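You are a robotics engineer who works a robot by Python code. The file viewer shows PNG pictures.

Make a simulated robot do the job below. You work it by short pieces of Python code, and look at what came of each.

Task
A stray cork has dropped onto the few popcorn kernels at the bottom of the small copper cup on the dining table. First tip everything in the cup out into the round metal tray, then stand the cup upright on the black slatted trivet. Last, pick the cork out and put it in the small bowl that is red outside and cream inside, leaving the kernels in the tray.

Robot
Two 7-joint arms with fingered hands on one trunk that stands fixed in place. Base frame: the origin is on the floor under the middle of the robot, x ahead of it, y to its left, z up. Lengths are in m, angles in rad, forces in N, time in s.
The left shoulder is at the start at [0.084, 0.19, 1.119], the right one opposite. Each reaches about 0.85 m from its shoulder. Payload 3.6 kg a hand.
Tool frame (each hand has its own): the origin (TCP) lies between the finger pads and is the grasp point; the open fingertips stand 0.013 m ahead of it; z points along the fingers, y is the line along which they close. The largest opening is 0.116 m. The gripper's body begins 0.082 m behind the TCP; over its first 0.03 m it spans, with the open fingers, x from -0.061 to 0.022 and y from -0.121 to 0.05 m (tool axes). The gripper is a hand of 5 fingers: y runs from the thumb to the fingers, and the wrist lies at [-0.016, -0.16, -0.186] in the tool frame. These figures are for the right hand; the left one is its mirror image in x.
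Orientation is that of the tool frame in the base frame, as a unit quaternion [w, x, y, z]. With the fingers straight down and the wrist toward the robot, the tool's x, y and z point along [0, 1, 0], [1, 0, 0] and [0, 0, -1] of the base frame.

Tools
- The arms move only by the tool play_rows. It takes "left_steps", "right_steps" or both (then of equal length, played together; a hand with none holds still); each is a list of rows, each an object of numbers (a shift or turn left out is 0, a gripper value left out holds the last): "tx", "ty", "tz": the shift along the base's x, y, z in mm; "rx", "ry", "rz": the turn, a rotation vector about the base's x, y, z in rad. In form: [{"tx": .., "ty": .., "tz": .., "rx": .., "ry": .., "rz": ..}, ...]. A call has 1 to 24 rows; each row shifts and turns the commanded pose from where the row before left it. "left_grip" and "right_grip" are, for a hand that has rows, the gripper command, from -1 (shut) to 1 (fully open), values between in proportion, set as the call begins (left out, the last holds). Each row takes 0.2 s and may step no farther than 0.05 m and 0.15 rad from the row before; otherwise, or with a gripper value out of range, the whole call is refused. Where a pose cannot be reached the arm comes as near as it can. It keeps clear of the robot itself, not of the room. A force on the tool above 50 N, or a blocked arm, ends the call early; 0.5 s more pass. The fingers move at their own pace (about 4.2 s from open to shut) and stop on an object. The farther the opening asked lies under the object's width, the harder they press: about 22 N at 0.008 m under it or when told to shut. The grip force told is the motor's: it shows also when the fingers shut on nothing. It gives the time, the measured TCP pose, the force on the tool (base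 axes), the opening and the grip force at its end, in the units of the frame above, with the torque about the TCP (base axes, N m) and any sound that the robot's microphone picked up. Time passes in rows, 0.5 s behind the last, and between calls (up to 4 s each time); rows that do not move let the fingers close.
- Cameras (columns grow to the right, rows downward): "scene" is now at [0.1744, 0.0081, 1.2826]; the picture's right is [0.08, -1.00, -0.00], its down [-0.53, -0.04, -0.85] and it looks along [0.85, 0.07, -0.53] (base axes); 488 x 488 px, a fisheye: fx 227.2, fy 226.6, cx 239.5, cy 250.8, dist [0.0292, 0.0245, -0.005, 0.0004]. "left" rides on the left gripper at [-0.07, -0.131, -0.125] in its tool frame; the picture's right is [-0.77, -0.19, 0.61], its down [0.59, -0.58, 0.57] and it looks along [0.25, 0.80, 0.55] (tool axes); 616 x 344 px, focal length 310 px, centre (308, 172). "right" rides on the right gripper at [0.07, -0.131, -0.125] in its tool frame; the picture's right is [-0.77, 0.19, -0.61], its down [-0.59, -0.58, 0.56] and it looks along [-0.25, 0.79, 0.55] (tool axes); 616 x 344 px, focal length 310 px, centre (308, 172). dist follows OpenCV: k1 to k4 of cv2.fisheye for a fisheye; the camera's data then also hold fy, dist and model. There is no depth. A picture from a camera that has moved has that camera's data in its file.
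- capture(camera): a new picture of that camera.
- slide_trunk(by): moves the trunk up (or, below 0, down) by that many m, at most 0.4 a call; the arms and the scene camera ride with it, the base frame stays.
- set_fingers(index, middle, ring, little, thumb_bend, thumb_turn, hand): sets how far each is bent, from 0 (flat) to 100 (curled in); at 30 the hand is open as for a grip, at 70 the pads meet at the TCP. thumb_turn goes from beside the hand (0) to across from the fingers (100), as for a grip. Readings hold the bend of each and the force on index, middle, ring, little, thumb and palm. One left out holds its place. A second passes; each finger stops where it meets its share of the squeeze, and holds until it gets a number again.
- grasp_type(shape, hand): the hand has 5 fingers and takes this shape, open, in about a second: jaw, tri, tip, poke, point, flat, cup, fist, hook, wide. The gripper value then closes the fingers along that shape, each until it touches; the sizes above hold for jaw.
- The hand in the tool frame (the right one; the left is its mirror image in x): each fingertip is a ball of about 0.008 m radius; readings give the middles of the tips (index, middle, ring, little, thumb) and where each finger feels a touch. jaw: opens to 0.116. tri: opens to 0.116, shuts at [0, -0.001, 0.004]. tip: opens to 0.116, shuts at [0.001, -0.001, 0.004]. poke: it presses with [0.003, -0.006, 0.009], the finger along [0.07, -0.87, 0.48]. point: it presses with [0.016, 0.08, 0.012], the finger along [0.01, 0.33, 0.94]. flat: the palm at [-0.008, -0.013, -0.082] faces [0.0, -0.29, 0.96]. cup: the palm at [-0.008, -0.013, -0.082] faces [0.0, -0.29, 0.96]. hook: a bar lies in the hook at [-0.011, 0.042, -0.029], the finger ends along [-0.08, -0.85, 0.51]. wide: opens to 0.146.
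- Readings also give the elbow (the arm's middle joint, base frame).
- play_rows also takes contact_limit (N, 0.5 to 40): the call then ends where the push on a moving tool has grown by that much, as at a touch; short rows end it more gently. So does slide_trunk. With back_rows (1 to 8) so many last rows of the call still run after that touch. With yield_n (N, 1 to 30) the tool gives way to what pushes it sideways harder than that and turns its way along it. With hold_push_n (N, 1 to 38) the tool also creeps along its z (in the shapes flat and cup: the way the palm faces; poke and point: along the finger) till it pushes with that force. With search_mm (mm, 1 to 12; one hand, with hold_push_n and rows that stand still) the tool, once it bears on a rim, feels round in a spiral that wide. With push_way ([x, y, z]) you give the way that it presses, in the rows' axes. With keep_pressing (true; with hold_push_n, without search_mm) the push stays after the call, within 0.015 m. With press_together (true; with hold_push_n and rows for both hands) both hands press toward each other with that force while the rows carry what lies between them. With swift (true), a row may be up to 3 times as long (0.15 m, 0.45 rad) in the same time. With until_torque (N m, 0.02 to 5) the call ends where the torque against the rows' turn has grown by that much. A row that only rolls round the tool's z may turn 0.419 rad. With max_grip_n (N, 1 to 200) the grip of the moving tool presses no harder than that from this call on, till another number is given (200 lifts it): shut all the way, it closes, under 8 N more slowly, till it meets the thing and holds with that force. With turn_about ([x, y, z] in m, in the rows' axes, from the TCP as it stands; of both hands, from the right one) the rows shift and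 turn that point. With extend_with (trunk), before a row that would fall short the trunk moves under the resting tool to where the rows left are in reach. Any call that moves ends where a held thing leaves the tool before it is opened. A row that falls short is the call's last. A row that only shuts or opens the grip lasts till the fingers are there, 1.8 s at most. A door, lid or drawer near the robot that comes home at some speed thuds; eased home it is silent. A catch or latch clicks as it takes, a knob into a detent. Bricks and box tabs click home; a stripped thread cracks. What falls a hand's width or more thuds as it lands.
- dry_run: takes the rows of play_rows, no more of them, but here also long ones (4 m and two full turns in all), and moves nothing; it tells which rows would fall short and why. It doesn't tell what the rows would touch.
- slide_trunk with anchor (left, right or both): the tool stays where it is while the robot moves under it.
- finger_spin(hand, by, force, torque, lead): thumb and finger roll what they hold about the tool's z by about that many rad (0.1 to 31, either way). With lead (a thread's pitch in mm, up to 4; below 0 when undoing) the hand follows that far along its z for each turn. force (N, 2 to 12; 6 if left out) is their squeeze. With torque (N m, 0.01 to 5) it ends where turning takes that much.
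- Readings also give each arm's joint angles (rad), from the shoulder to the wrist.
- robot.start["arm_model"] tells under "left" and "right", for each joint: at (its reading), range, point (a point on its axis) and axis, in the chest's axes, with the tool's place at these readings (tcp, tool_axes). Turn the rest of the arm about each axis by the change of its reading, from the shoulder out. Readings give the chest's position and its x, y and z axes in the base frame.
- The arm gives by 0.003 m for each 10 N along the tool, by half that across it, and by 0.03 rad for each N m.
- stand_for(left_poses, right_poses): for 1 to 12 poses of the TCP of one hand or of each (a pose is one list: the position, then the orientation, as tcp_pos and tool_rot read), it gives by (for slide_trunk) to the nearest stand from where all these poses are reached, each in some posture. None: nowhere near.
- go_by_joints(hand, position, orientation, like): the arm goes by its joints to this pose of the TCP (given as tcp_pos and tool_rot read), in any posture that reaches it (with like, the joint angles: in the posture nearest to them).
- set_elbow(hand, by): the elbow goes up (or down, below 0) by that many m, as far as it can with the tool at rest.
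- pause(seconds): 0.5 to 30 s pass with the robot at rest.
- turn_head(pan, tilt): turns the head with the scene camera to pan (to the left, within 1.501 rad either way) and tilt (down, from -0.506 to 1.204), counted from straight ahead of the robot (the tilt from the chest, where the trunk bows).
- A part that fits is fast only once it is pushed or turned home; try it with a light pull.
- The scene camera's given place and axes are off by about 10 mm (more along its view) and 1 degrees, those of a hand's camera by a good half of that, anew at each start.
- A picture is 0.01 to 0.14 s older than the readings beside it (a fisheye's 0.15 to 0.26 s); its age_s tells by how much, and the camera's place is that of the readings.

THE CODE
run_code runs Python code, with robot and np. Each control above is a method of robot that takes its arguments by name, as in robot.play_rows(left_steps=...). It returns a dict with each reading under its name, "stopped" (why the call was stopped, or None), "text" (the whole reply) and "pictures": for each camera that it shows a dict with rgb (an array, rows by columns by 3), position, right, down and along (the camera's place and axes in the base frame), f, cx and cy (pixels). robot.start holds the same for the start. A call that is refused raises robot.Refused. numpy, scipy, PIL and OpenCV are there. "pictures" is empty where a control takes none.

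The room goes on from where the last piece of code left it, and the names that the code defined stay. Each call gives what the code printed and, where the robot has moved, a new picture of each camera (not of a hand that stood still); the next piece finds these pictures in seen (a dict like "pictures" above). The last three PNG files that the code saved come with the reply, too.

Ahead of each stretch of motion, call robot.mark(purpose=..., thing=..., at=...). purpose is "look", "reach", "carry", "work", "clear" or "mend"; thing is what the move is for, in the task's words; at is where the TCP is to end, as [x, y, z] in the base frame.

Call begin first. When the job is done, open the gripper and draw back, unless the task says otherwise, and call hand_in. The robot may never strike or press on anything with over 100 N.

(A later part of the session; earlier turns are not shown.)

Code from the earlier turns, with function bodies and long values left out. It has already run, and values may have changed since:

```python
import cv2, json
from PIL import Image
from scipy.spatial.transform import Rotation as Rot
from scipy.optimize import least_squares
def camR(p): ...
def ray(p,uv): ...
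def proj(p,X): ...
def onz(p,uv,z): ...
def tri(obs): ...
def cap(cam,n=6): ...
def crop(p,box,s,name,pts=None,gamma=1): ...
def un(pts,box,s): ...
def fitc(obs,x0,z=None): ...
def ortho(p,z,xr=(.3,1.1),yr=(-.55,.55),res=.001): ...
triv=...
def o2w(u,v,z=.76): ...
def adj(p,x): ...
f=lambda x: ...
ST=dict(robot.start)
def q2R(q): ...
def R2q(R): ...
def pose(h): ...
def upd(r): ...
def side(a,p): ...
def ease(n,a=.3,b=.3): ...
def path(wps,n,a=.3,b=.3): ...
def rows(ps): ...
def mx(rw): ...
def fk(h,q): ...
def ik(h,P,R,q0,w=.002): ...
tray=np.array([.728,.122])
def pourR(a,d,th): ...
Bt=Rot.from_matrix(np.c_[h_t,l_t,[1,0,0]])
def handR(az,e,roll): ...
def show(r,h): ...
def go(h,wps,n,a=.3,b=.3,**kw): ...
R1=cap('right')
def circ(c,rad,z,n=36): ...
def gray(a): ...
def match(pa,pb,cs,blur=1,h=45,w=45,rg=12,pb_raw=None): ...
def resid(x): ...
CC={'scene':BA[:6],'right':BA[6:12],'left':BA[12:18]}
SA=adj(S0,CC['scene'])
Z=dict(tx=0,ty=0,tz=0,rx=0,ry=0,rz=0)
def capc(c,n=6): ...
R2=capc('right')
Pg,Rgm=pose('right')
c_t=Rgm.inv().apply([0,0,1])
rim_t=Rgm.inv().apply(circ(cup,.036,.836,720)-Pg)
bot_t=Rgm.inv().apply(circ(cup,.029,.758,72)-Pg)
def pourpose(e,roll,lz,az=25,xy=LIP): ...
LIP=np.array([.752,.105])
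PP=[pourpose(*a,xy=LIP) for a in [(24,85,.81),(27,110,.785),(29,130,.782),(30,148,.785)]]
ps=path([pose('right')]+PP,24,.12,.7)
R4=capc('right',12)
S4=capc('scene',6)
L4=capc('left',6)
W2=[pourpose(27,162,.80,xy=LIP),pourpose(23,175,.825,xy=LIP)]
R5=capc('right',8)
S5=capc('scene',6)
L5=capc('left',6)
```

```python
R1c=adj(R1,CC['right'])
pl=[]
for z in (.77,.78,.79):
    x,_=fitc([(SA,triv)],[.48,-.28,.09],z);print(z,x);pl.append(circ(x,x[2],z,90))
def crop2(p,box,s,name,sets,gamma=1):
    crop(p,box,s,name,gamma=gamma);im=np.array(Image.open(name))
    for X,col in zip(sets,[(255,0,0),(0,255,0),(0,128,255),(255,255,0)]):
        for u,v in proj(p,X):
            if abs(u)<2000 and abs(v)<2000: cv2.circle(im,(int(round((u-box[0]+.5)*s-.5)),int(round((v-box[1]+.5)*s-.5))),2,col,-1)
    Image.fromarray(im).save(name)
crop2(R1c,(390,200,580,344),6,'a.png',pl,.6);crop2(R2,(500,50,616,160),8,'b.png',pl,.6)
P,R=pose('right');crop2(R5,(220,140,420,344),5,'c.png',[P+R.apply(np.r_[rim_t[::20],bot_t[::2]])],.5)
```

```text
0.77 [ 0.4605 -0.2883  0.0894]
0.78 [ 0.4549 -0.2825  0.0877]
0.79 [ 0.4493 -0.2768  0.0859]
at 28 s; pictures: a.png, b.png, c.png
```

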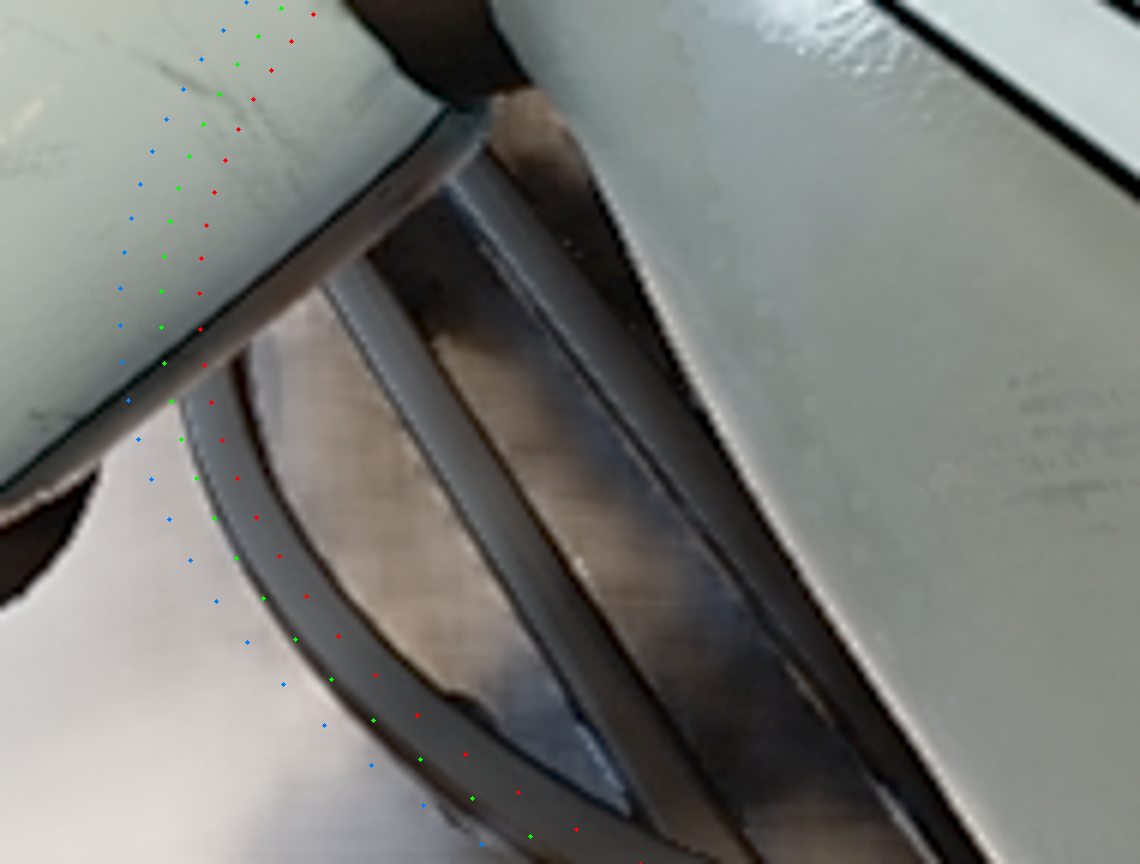

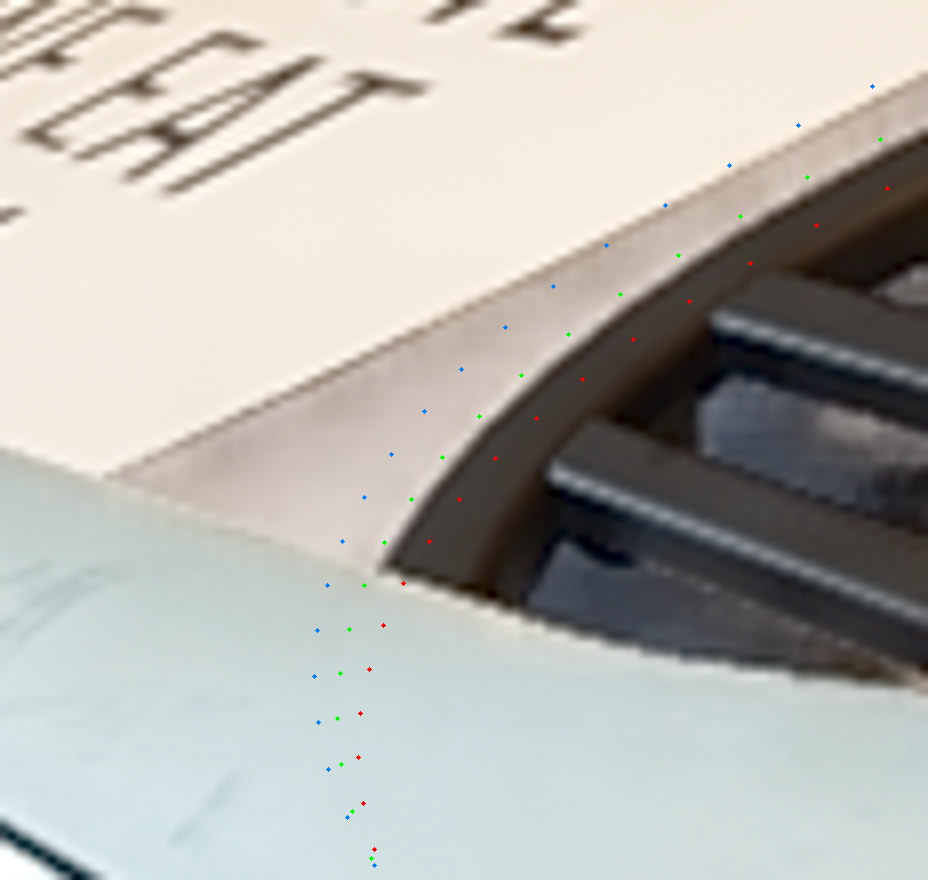

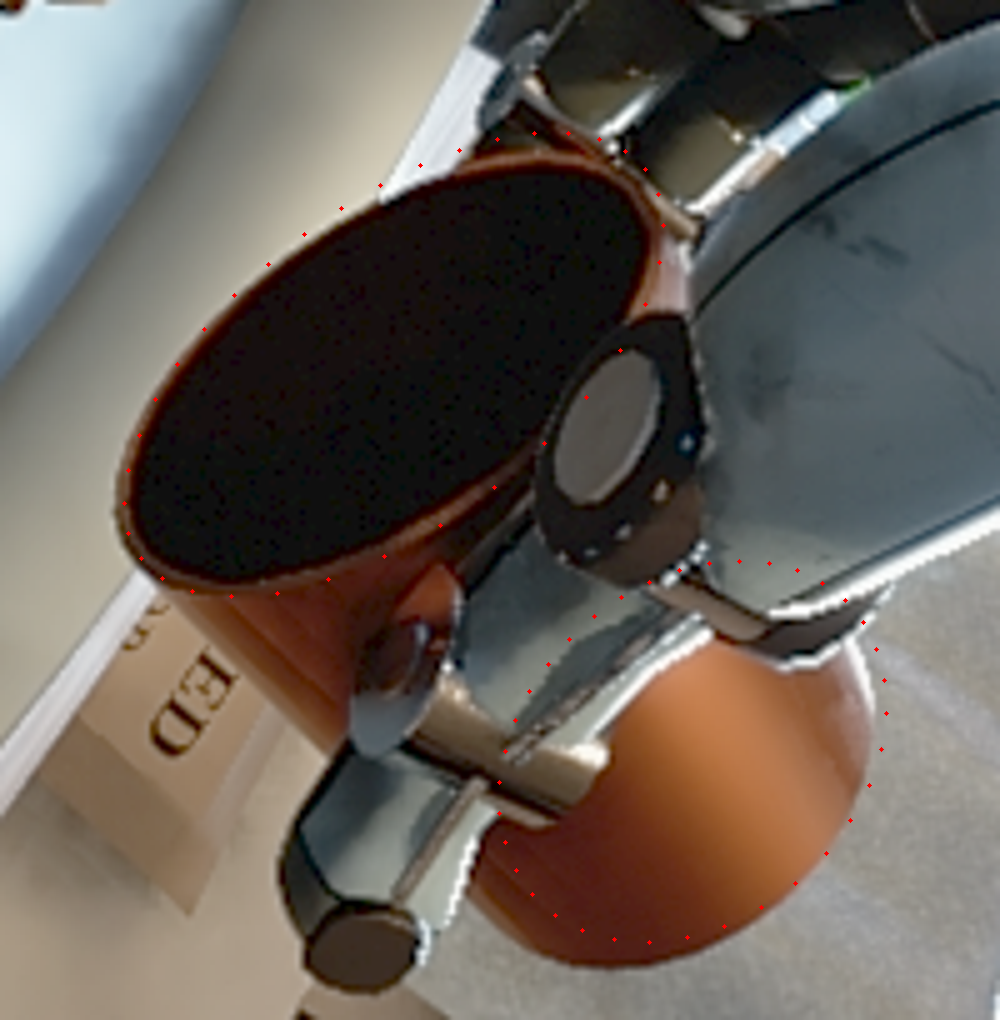

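```python
Rt=Rot.from_euler('z',-8,degrees=True)*Rgm
base_t=bot_t.mean(0)
T=np.array([.458,-.284,.779])-Rt.apply(base_t)
print(T,(Rt*Bt).as_euler('ZYX',degrees=True))
W=[(np.array([.70,.05,.91]),handR(24,22,135)),(np.array([.60,-.10,.925]),handR(21,18,75)),(np.array([.485,-.255,.895]),handR(18,14,24)),(T+[0,0,.018],Rt)]
ps=path([pose('right')]+W,24,.12,.2);rw=rows(ps);print(mx(rw))
q=np.array(ST['right_joint angles'])
for P,R in ps[::2]:
    b=P+R.apply(np.r_[bot_t,rim_t]);q,e_=ik('right',P,R,q)
    print(P.round(3),np.degrees(np.arccos(min(1,R.apply(c_t)[2]))).round(),b[:,2].min().round(3),(P+R.apply([.07,-.131,-.125])).round(3),fk('right',q)[2][3].round(2))
d=robot.dry_run(right_steps=rw);print(d['text'][:200])
if d['text'].startswith('every') and mx(rw)[1]<.15:
    robot.mark(purpose='carry',thing='small copper cup to the black slatted trivet',at=T.tolist())
    r=go('right',W,24,.12,.2)
    R6=capc('right');S6=capc('scene',10);P,R=pose('right')
    sets=[P+R.apply(np.r_[rim_t[::20],bot_t[::2]]),circ([.457,-.284],.088,.779,60)]
    crop2(R6,(0,0,616,344),2,'a.png',sets,.7);crop2(S6,(305,305,425,415),9,'b.png',sets,.6)
```

```text
[ 0.4608 -0.2875  0.835 ] [ 17.1623  13.214  -15.2704]
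(np.float64(30.606127196463625), np.float64(0.13507409805910497))
[0.74  0.112 0.866] 139.0 0.826 [0.561 0.038 0.873] [ 0.39 -0.2   1.03]
[0.734 0.102 0.877] 135.0 0.835 [0.551 0.038 0.884] [ 0.38 -0.21  1.03]
[0.72  0.081 0.896] 125.0 0.852 [0.532 0.034 0.909] [ 0.38 -0.24  1.02]
[0.703 0.055 0.909] 113.0 0.865 [0.513 0.025 0.932] [ 0.36 -0.27  1.  ]
[0.683 0.024 0.915] 101.0 0.873 [0.492 0.008 0.949] [ 0.34 -0.3   0.98]
[ 0.659 -0.013  0.92 ] 87.0 0.882 [ 0.47  -0.019  0.967] [ 0.31 -0.34  0.96]
[ 0.632 -0.053  0.924] 73.0 0.876 [ 0.448 -0.053  0.985] [ 0.27 -0.36  0.93]
[ 0.603 -0.095  0.925] 59.0 0.868 [ 0.425 -0.092  1.001] [ 0.22 -0.39  0.91]
[ 0.573 -0.138  0.923] 45.0 0.86 [ 0.4   -0.14   1.012] [ 0.16 -0.4   0.9 ]
[ 0.538 -0.184  0.916] 30.0 0.851 [ 0.371 -0.194  1.014] [ 0.09 -0.41  0.89]
[ 0.503 -0.232  0.903] 16.0 0.841 [ 0.341 -0.252  1.009] [ 0.02 -0.42  0.9 ]
[ 0.473 -0.271  0.878] 4.0 0.82 [ 0.315 -0.302  0.986] [-0.03 -0.43  0.93]
[ 0.461 -0.288  0.853] 0.0 0.797 [ 0.304 -0.322  0.961] [-0.04 -0.45  0.96]
every row is in reach
right fingertips at the last pose, as now bent (base frame): [[0.499, -0.296, 0.859], [0.494, -0.302, 0.842], [0.488, -0.31, 0.828], [0.482, -0.33, 0.818], [0.416, -0.265, 0.852]
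stopped None
t 33.5
right_tcp_pos [0.4623, -0.289, 0.8519]
right_tool_rot [-0.317, 0.684, 0.453, 0.476]
right_wrist_force [-0.4, -0.4, -1.1]
right_wrist_torque [-0.01, 0.02, -0.01]
right_gripper_width 0.0735
right_finger_force 14.6
right_shape jaw
right_bend [49.0, 50.0, 52.0, 53.0, 41.0, 99.0]
right_finger forces [5.5, 4.0, 1.1, 0.0, 10.3, 0.0]
right_fingertips [[0.0075, 0.0382, 0.0061], [-0.0101, 0.0356, 0.0047], [-0.0269, 0.034, -0.0001], [-0.0439, 0.0365, -0.0162], [0.0003, -0.051, 0.0056]]
right_touch [[0.0088, 0.0341, 0.0055], [-0.0089, 0.0307, 0.0062], [-0.0261, 0.0281, 0.0011], None, [0.0033, -0.0341, -0.0097]]
right_joint angles [-0.398, 0.99, 0.08, 2.108, 1.087, -0.079, 1.126]
right_elbow [-0.0308, -0.4521, 0.9626]
right joints allow a turn about the tool's z of [2.793, -1.92]
trunk travel left (down, up) [-0.307, 0.455]
chest position [0.0457, 0.0001, 1.1156]
chest axes [[0.9882, 0.0001, -0.1532], [0.0, 1.0, 0.0001], [0.1532, 0.0, 0.9882]]
head pan, tilt [0.08, 0.557]
at 33 s; pictures: scene, right, a.png, b.png
```

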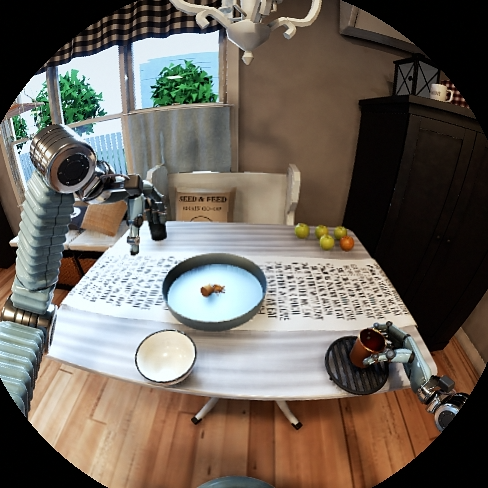

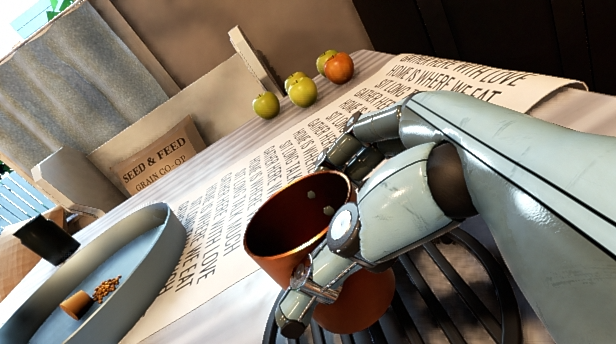

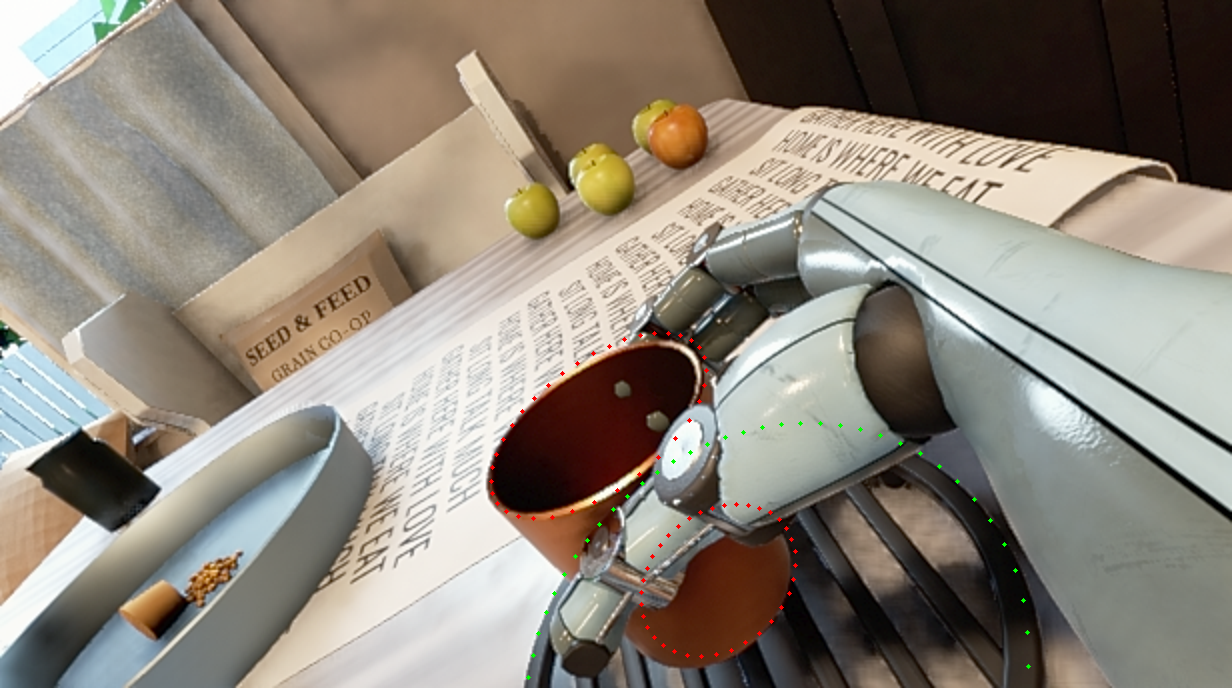

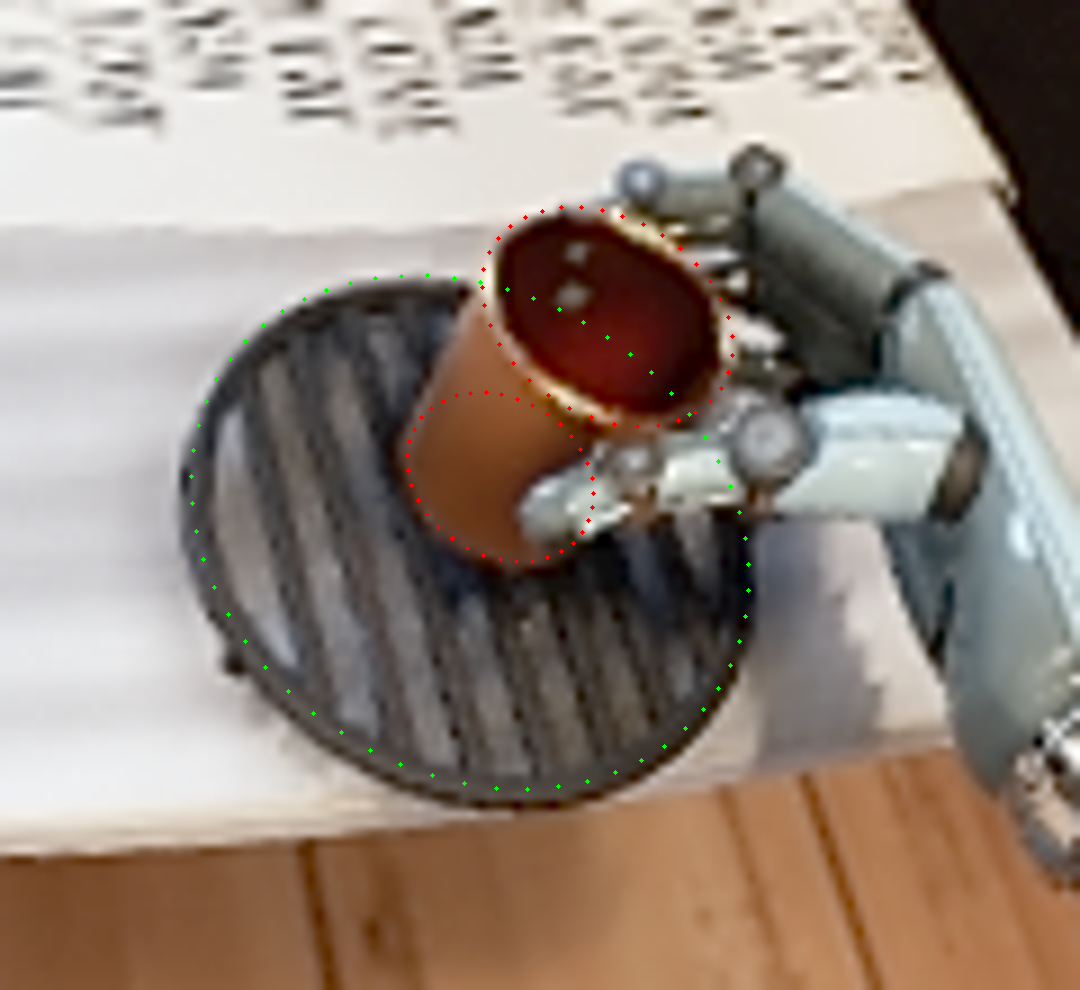

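```python
robot.mark(purpose='carry',thing='small copper cup to the black slatted trivet',at=T.tolist())
rw=[dict(tx=-1,tz=-4.5)]*3+[dict(tz=-1.5)]*8
r=upd(robot.play_rows(right_steps=rw,contact_limit=2.5));show(r,'right')
```

```text
stopped stopped in row 11 (right hand): the force on the tool changed by as much as was asked; the commanded pose now lies on the row's line, as far along as the tool got
t 36.1
right_tcp_pos [0.4581, -0.2888, 0.8331]
right_tool_rot [-0.317, 0.684, 0.454, 0.475]
right_wrist_force [0.3, -0.2, 0.2]
right_wrist_torque [-0.06, -0.01, -0.04]
right_gripper_width 0.0779
right_finger_force 14.2
right_shape jaw
right_bend [49.0, 51.0, 52.0, 53.0, 40.0, 99.0]
right_finger forces [5.2, 4.7, 1.1, 0.1, 10.2, 0.1]
right_fingertips [[0.0089, 0.0382, 0.0065], [-0.0101, 0.0356, 0.0047], [-0.0269, 0.034, -0.0001], [-0.0439, 0.0365, -0.0162], [-0.0014, -0.0513, 0.0046]]
right_touch [[0.0098, 0.0317, 0.0059], [-0.0089, 0.03, 0.0047], [-0.0269, 0.0282, 0.0], None, [0.0029, -0.035, -0.0097]]
right_joint angles [-0.394, 1.007, 0.01, 2.07, 1.082, -0.003, 1.11]
right_elbow [-0.0299, -0.4547, 0.9639]
right joints allow a turn about the tool's z of [0.0, -1.745]
trunk travel left (down, up) [-0.307, 0.455]
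chest position [0.0456, 0.0, 1.1155]
chest axes [[0.9882, 0.0, -0.1532], [0.0, 1.0, 0.0001], [0.1532, -0.0001, 0.9882]]
head pan, tilt [0.08, 0.557]
stopped in row 11 (right hand) the force on the tool changed by as much as was asked; the commanded pose now lies on the row's line, as far along as the tool got
at 36 s; pictures: scene, right
```

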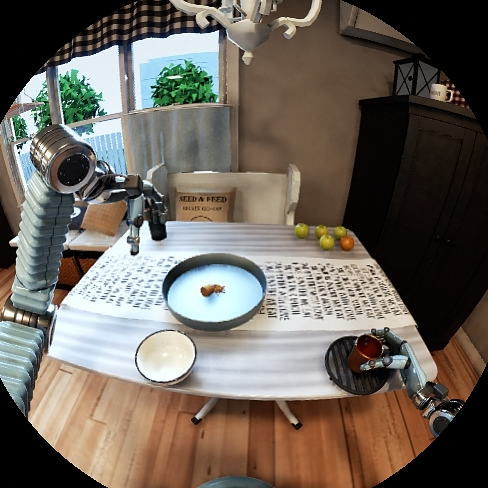

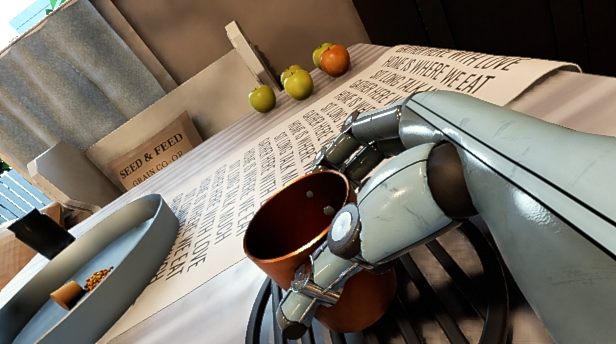

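```python
P,R=pose('right')
E=np.array([.455,-.385,.955])
W=[(P-R.apply([0,0,.04])+[0,0,.025],R),(E,R)]
print(robot.dry_run(right_steps=rows(path([pose('right')]+W,7)))['text'][:100])
robot.mark(purpose='clear',thing='small copper cup',at=E.tolist())
r=upd(robot.play_rows(right_steps=[Z],right_grip=1));print(r['right_gripper_width'],r['right_finger forces'],r['right_fingertips'])
if r['right_gripper_width']>.105:
    r=go('right',W,7)
    S7=capc('scene',10);R7=capc('right');L7=capc('left',10)
    crop(S7,(305,305,425,415),9,'a.png',gamma=.6);crop(S7,(185,270,240,310),20,'b.png',gamma=.8);crop(L7,(415,170,505,250),12,'c.png',gamma=.7)
```

```text
every row is in reach
right fingertips at the last pose, as now bent (base frame): [[0.493, -0.392, 
0.1152 [0.0, 0.0, 0.0, 0.0, 0.1, 0.1] [[0.0084, 0.0661, 0.0046], [-0.0094, 0.0648, 0.0039], [-0.0268, 0.0657, -0.0003], [-0.0442, 0.066, -0.0195], [0.0003, -0.0654, 0.004]]
stopped None
t 39.8
right_tcp_pos [0.4555, -0.3852, 0.9553]
right_tool_rot [-0.318, 0.684, 0.454, 0.475]
right_wrist_force [-0.6, 0.1, 0.6]
right_wrist_torque [0.01, 0.01, 0.0]
right_gripper_width 0.1157
right_finger_force 0.0
right_shape jaw
right_bend [30.0, 30.0, 30.0, 30.0, 30.0, 98.0]
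right_finger forces [0.0, 0.0, 0.0, 0.0, 0.1, 0.0]
right_fingertips [[0.0084, 0.0661, 0.0046], [-0.0094, 0.0651, 0.0044], [-0.0268, 0.0657, -0.0003], [-0.0442, 0.066, -0.0195], [0.0003, -0.067, 0.004]]
right_joint angles [-1.025, 1.529, 0.586, 2.007, 1.004, 0.34, 1.728]
right_elbow [-0.0094, -0.4968, 1.1579]
right joints allow a turn about the tool's z of [0.175, -1.745]
trunk travel left (down, up) [-0.307, 0.455]
chest position [0.0453, 0.0008, 1.1141]
chest axes [[0.988, 0.0001, -0.1544], [-0.0001, 1.0, 0.0002], [0.1544, -0.0001, 0.988]]
head pan, tilt [0.08, 0.557]
at 40 s; pictures: scene, right, a.png, b.png, c.png
```

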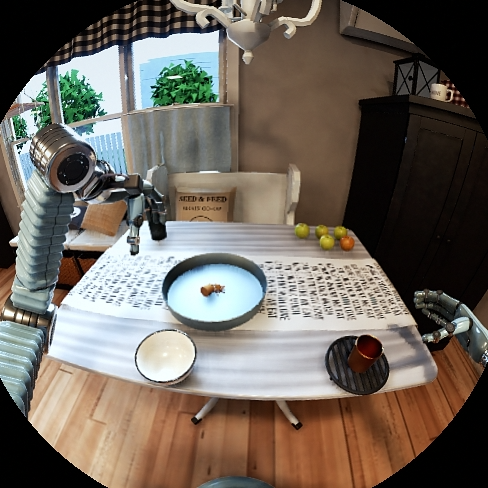

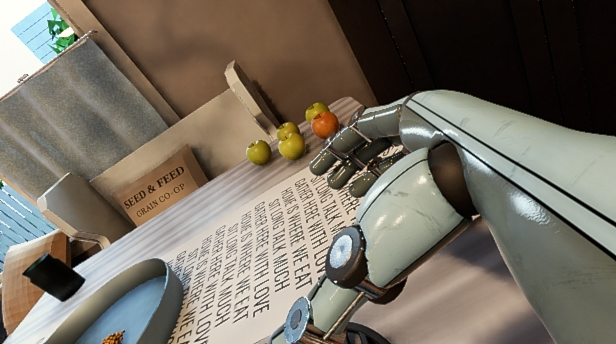

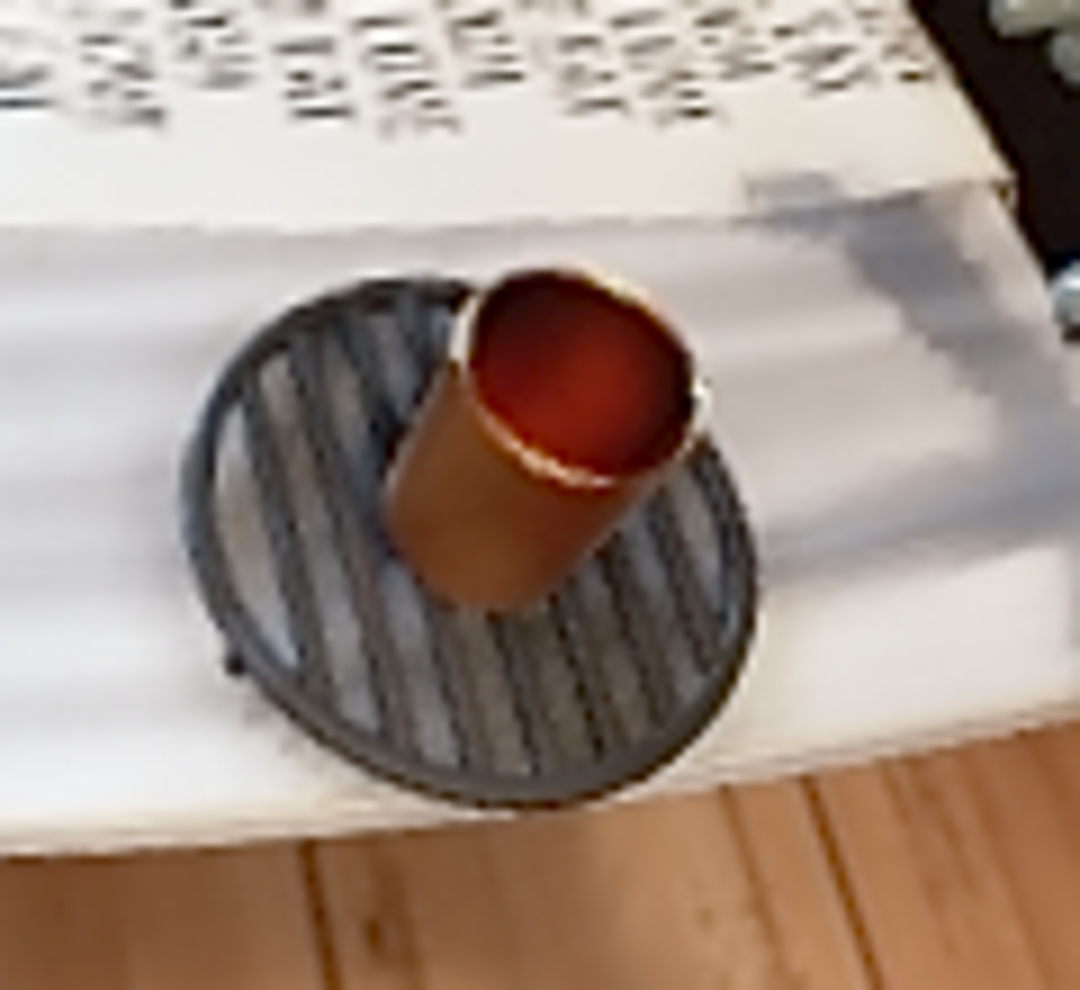

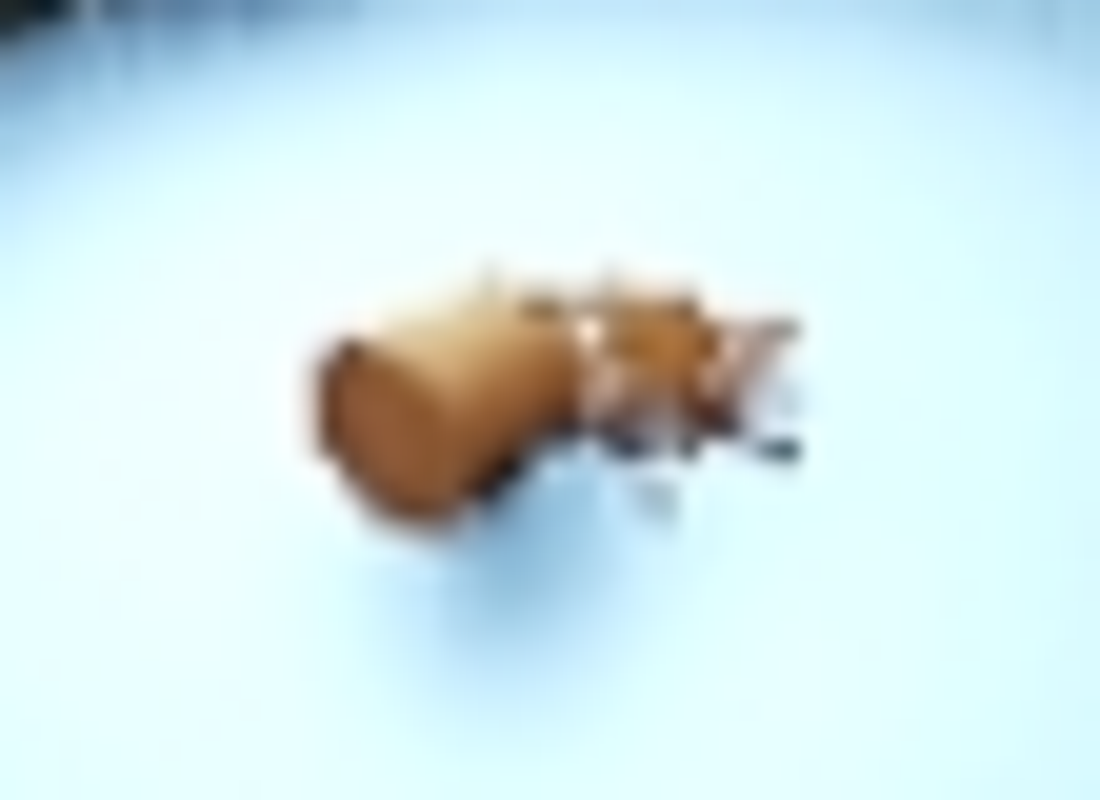

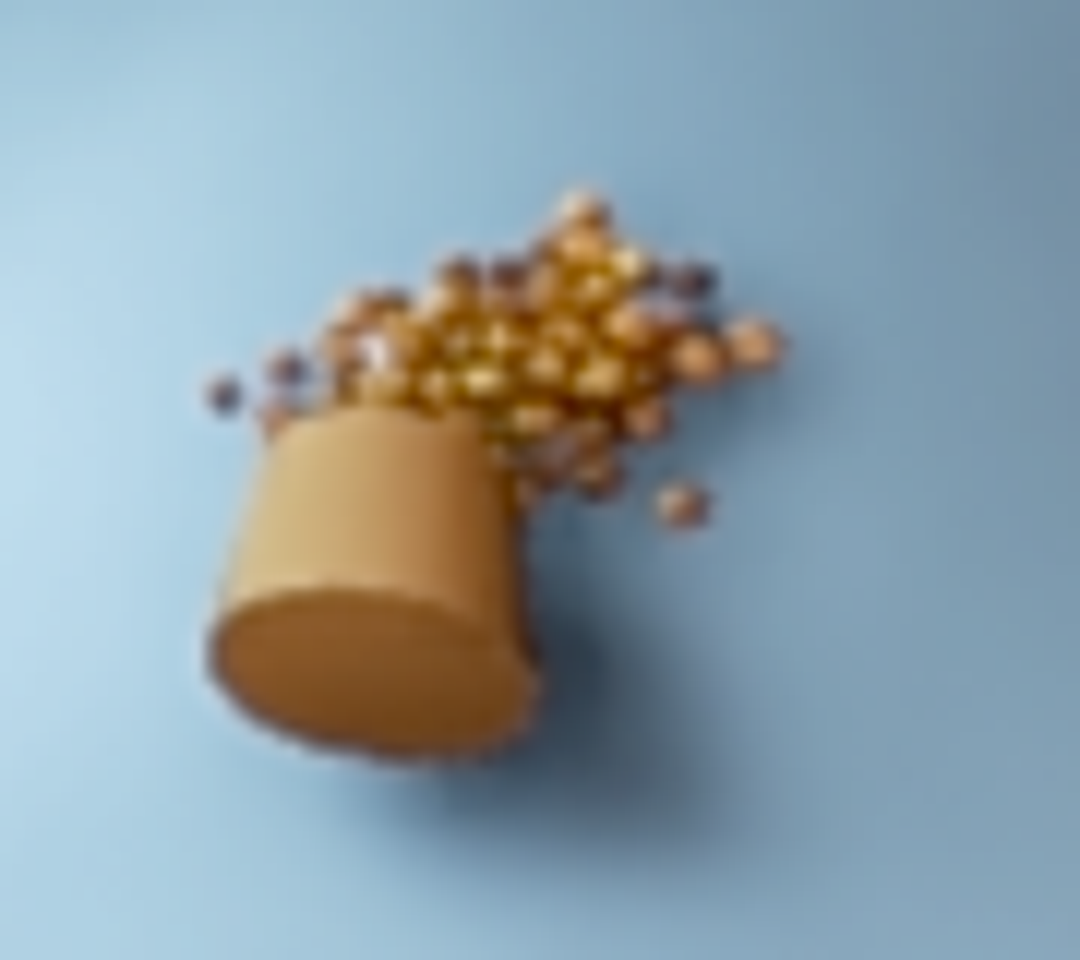

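```python
big=[(R4,un([(150,120),(185,88),(250,65),(320,63),(390,80),(430,115),(410,150),(350,174),(270,180),(195,168)],(160,90),4)),
     (R5,un([(615,70),(625,46),(670,43),(740,65),(810,115),(843,165),(825,183),(770,180),(700,152),(640,105)],(60,60),4)),
     (L7,un([(210,650),(240,606),(320,587),(410,600),(490,635),(538,690),(510,740),(420,762),(320,745),(245,708)],(415,170),12))]
small=[(R4,un([(405,305),(385,328),(340,345),(290,352),(250,350)],(160,90),4)),(R5,un([(730,318),(690,320),(650,307),(610,285),(575,245)],(60,60),4)),(L7,un([(275,440),(310,415),(370,405),(430,413),(480,435)],(415,170),12))]
def cork_geo(x):
    ax=np.array([np.cos(x[3])*np.cos(x[4]),np.sin(x[3])*np.cos(x[4]),np.sin(x[4])])
    u=np.cross([0,0,1],ax);u/=np.linalg.norm(u);v=np.cross(ax,u);a=np.linspace(0,2*np.pi,361)
    ring=np.outer(np.cos(a),u)+np.outer(np.sin(a),v)
    return x[:3]+ax*x[5]/2+x[6]*ring,x[:3]-ax*x[5]/2+x[7]*ring,ax
def dpoly(uv,c):
    a,b=c[:-1],c[1:];d=b-a;t=np.clip(((uv[:,None]-a)*d).sum(2)/(d*d).sum(1),0,1)
    return np.linalg.norm(uv[:,None]-a-t[...,None]*d,axis=2).min(1)
def fc(x):
    B,S,_=cork_geo(x);o=x[8:].reshape(-1,2)
    return np.concatenate([dpoly(uv+o[i],proj(p,B)) for i,(p,uv) in enumerate(big)]+[dpoly(uv+o[i],proj(p,S)) for i,(p,uv) in enumerate(small)]+[x[8:]/4])
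Xb=tri([(p,uv.mean(0)) for p,uv in big]);print(Xb)
print(tri([(p,uv.mean(0)) for p,uv in big]+[(S7,un((388,432),(185,270),20)),(R6,un((138,624),(0,0),2))]))
a0=np.radians(135)
s=least_squares(fc,np.r_[Xb[0]-.017*np.array([np.cos(a0),np.sin(a0),0]),a0,.12,.035,.021,.017,np.zeros(6)],x_scale=[.001]*3+[.05,.05,.001,.001,.001]+[1]*6);CK=s.x
print(CK,np.degrees(CK[3:5]),np.sqrt(np.mean(s.fun**2)))
print('kernel',tri([(R4,un((117,410),(160,90),4)),(R5,un((466,263),(60,60),4)),(L7,un((682,505),(415,170),12))]))
print('kernel',tri([(R4,un((122,577),(160,90),4)),(R5,un((388,411),(60,60),4)),(L7,un((757,343),(415,170),12))]))
B,S,ax=cork_geo(CK)
crop2(L7,(415,170,505,250),12,'a.png',[B[::8],S[::8]],.7);crop2(R6,(40,260,140,340),10,'b.png',[B[::8],S[::8]],.7)
```

```text
(array([0.7046, 0.1499, 0.7824]), [array([-2.3, -0.2]), array([ 1.5, -1.8]), array([-0.2, -1.3])])
(array([0.704 , 0.1507, 0.7838]), [array([-0.1, -1.9]), array([ 4.1, -2.3]), array([-0.8, -1.1]), array([0.7, 0.4]), array([ 1.3, -0.2])])
[ 0.7196  0.1438  0.7797  2.581   0.13    0.0297  0.0189  0.0154 -0.3208  0.3403 -0.3679 -0.7874 -1.9399 -1.7989] [147.8825   7.4457] 0.5091524059738264
kernel (array([0.7109, 0.1079, 0.7673]), [array([-0.4, -0.7]), array([ 0., -2.]), array([ 0.1, -1.1])])
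kernel (array([0.7242, 0.0881, 0.7675]), [array([ 0. , -0.2]), array([ 0.1, -2.5]), array([ 0.2, -1. ])])
at 40 s; pictures: a.png, b.png
```

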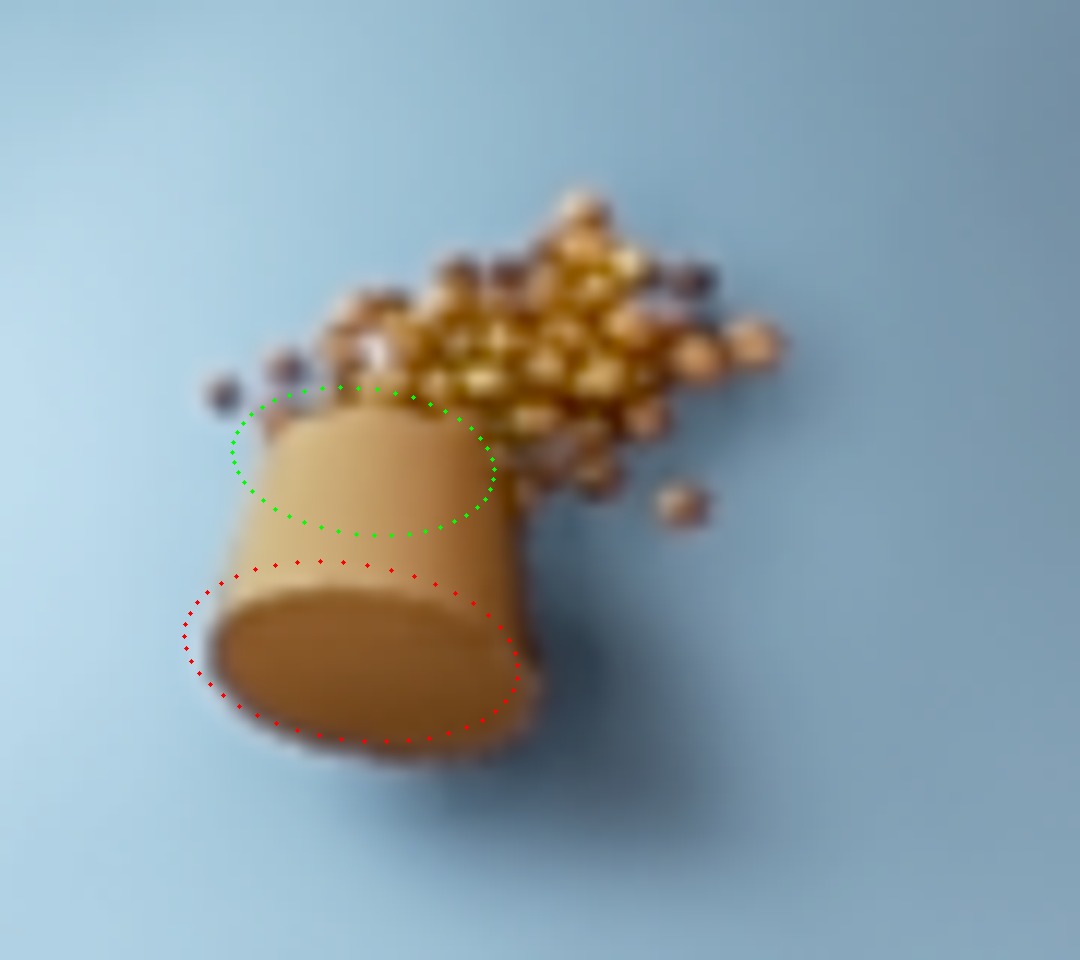

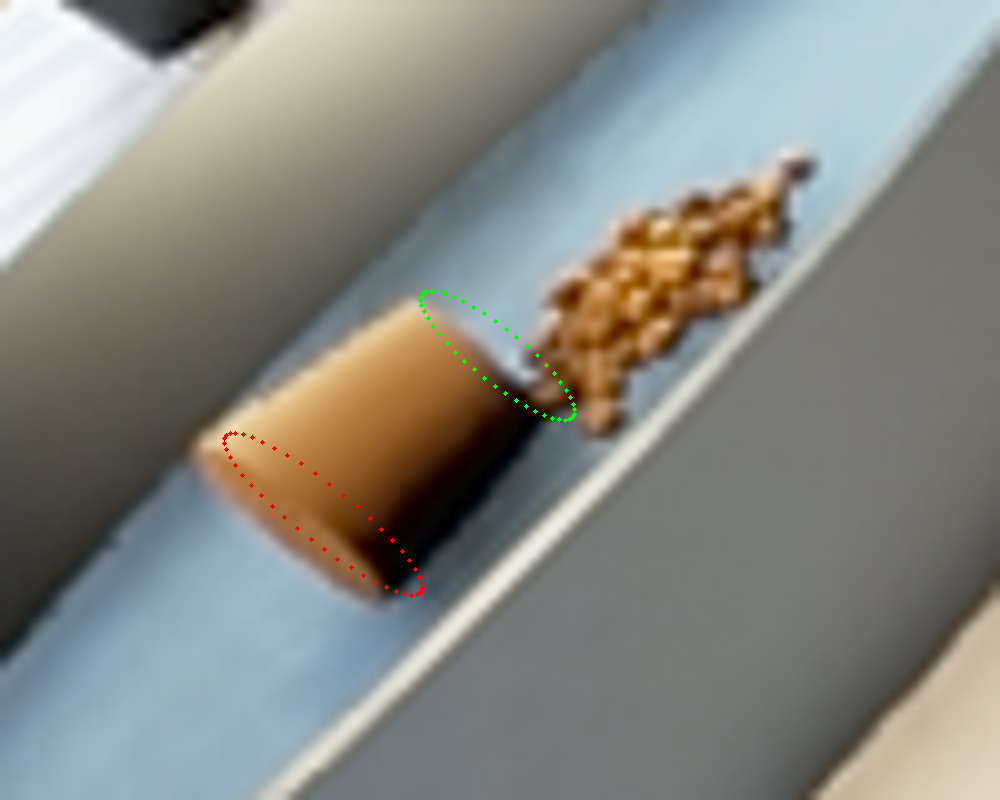

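```python
def down(az,tilt=0):
    return Rot.from_euler('z',az,degrees=True)*Rot.from_euler('y',tilt,degrees=True)*Rot.from_matrix(np.array([[0,1,0],[1,0,0],[0,0,-1.]]).T)
Rk=down(-32);K=np.array([.718,.144,.787])
d=robot.dry_run(left_steps=rows([pose('left'),(K+[0,0,.055],Rk),(K,Rk),(K+[0,0,.1],Rk),(np.array([.433,.19,.89]),down(-50)),(np.array([.433,.19,.80]),down(-50))]));print(d['text'][:200])
robot.mark(purpose='reach',thing='cork',at=K.tolist())
r=upd(robot.grasp_type(shape='tip',hand='left'));print(r['left_fingertips'],r['left_bend'])
r=go('left',[(K+[-.015,.007,.105],down(-29)),(K+[0,0,.055],Rk)],12,left_grip=.05)
L8=capc('left');S8=capc('scene',8);R8=capc('right');P,R=pose('left');tl=P+R.apply(ST['left_fingertips'])
crop2(L8,(200,100,460,344),4,'a.png',[B[::8],S[::8],tl],.7);crop2(S8,(140,220,270,330),8,'b.png',[B[::12],S[::12],tl],.8);crop2(R8,(0,200,200,344),5,'c.png',[B[::12],S[::12],tl],.8)
```

```text
every row is in reach
left fingertips at the last pose, as now bent (base frame): [[0.468, 0.134, 0.795], [0.483, 0.146, 0.795], [0.497, 0.158, 0.8], [0.509, 0.168, 0.82], [0.39, 0.242, 0.796]]
[[0.0, 0.0662, 0.0033], [0.0091, -0.0194, -0.0357], [0.0261, -0.025, -0.0456], [0.0373, -0.0289, -0.0526], [0.0, -0.0661, 0.0034]] [30.0, 89.0, 91.0, 93.0, 36.0, 98.0]
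stopped None
t 43.7
left_tcp_pos [0.7192, 0.1441, 0.8421]
left_tool_rot [-0.002, 0.875, 0.484, -0.002]
left_wrist_force [-0.6, 1.2, -0.1]
left_wrist_torque [0.0, -0.02, 0.02]
left_gripper_width 0.0611
left_finger_force 0.1
left_shape tip
left_bend [49.0, 92.0, 94.0, 96.0, 49.0, 99.0]
left_finger forces [0.0, 0.0, 0.0, 0.0, 0.0, 0.0]
left_fingertips [[0.0007, 0.0389, 0.0036], [0.0091, -0.0202, -0.0415], [0.0253, -0.0258, -0.05], [0.0375, -0.029, -0.0597], [-0.0003, -0.0398, 0.0053]]
left_joint angles [0.951, 0.628, -0.328, 1.262, 0.974, -1.054, -0.222]
left_elbow [0.32, 0.3237, 0.9622]
left joints allow a turn about the tool's z of [0.524, -1.745]
trunk travel left (down, up) [-0.307, 0.455]
chest position [0.0473, -0.0, 1.1155]
chest axes [[0.9882, 0.0, -0.1532], [0.0, 1.0, 0.0003], [0.1532, -0.0003, 0.9882]]
head pan, tilt [0.08, 0.557]
at 44 s; pictures: scene, left, a.png, b.png, c.png
```

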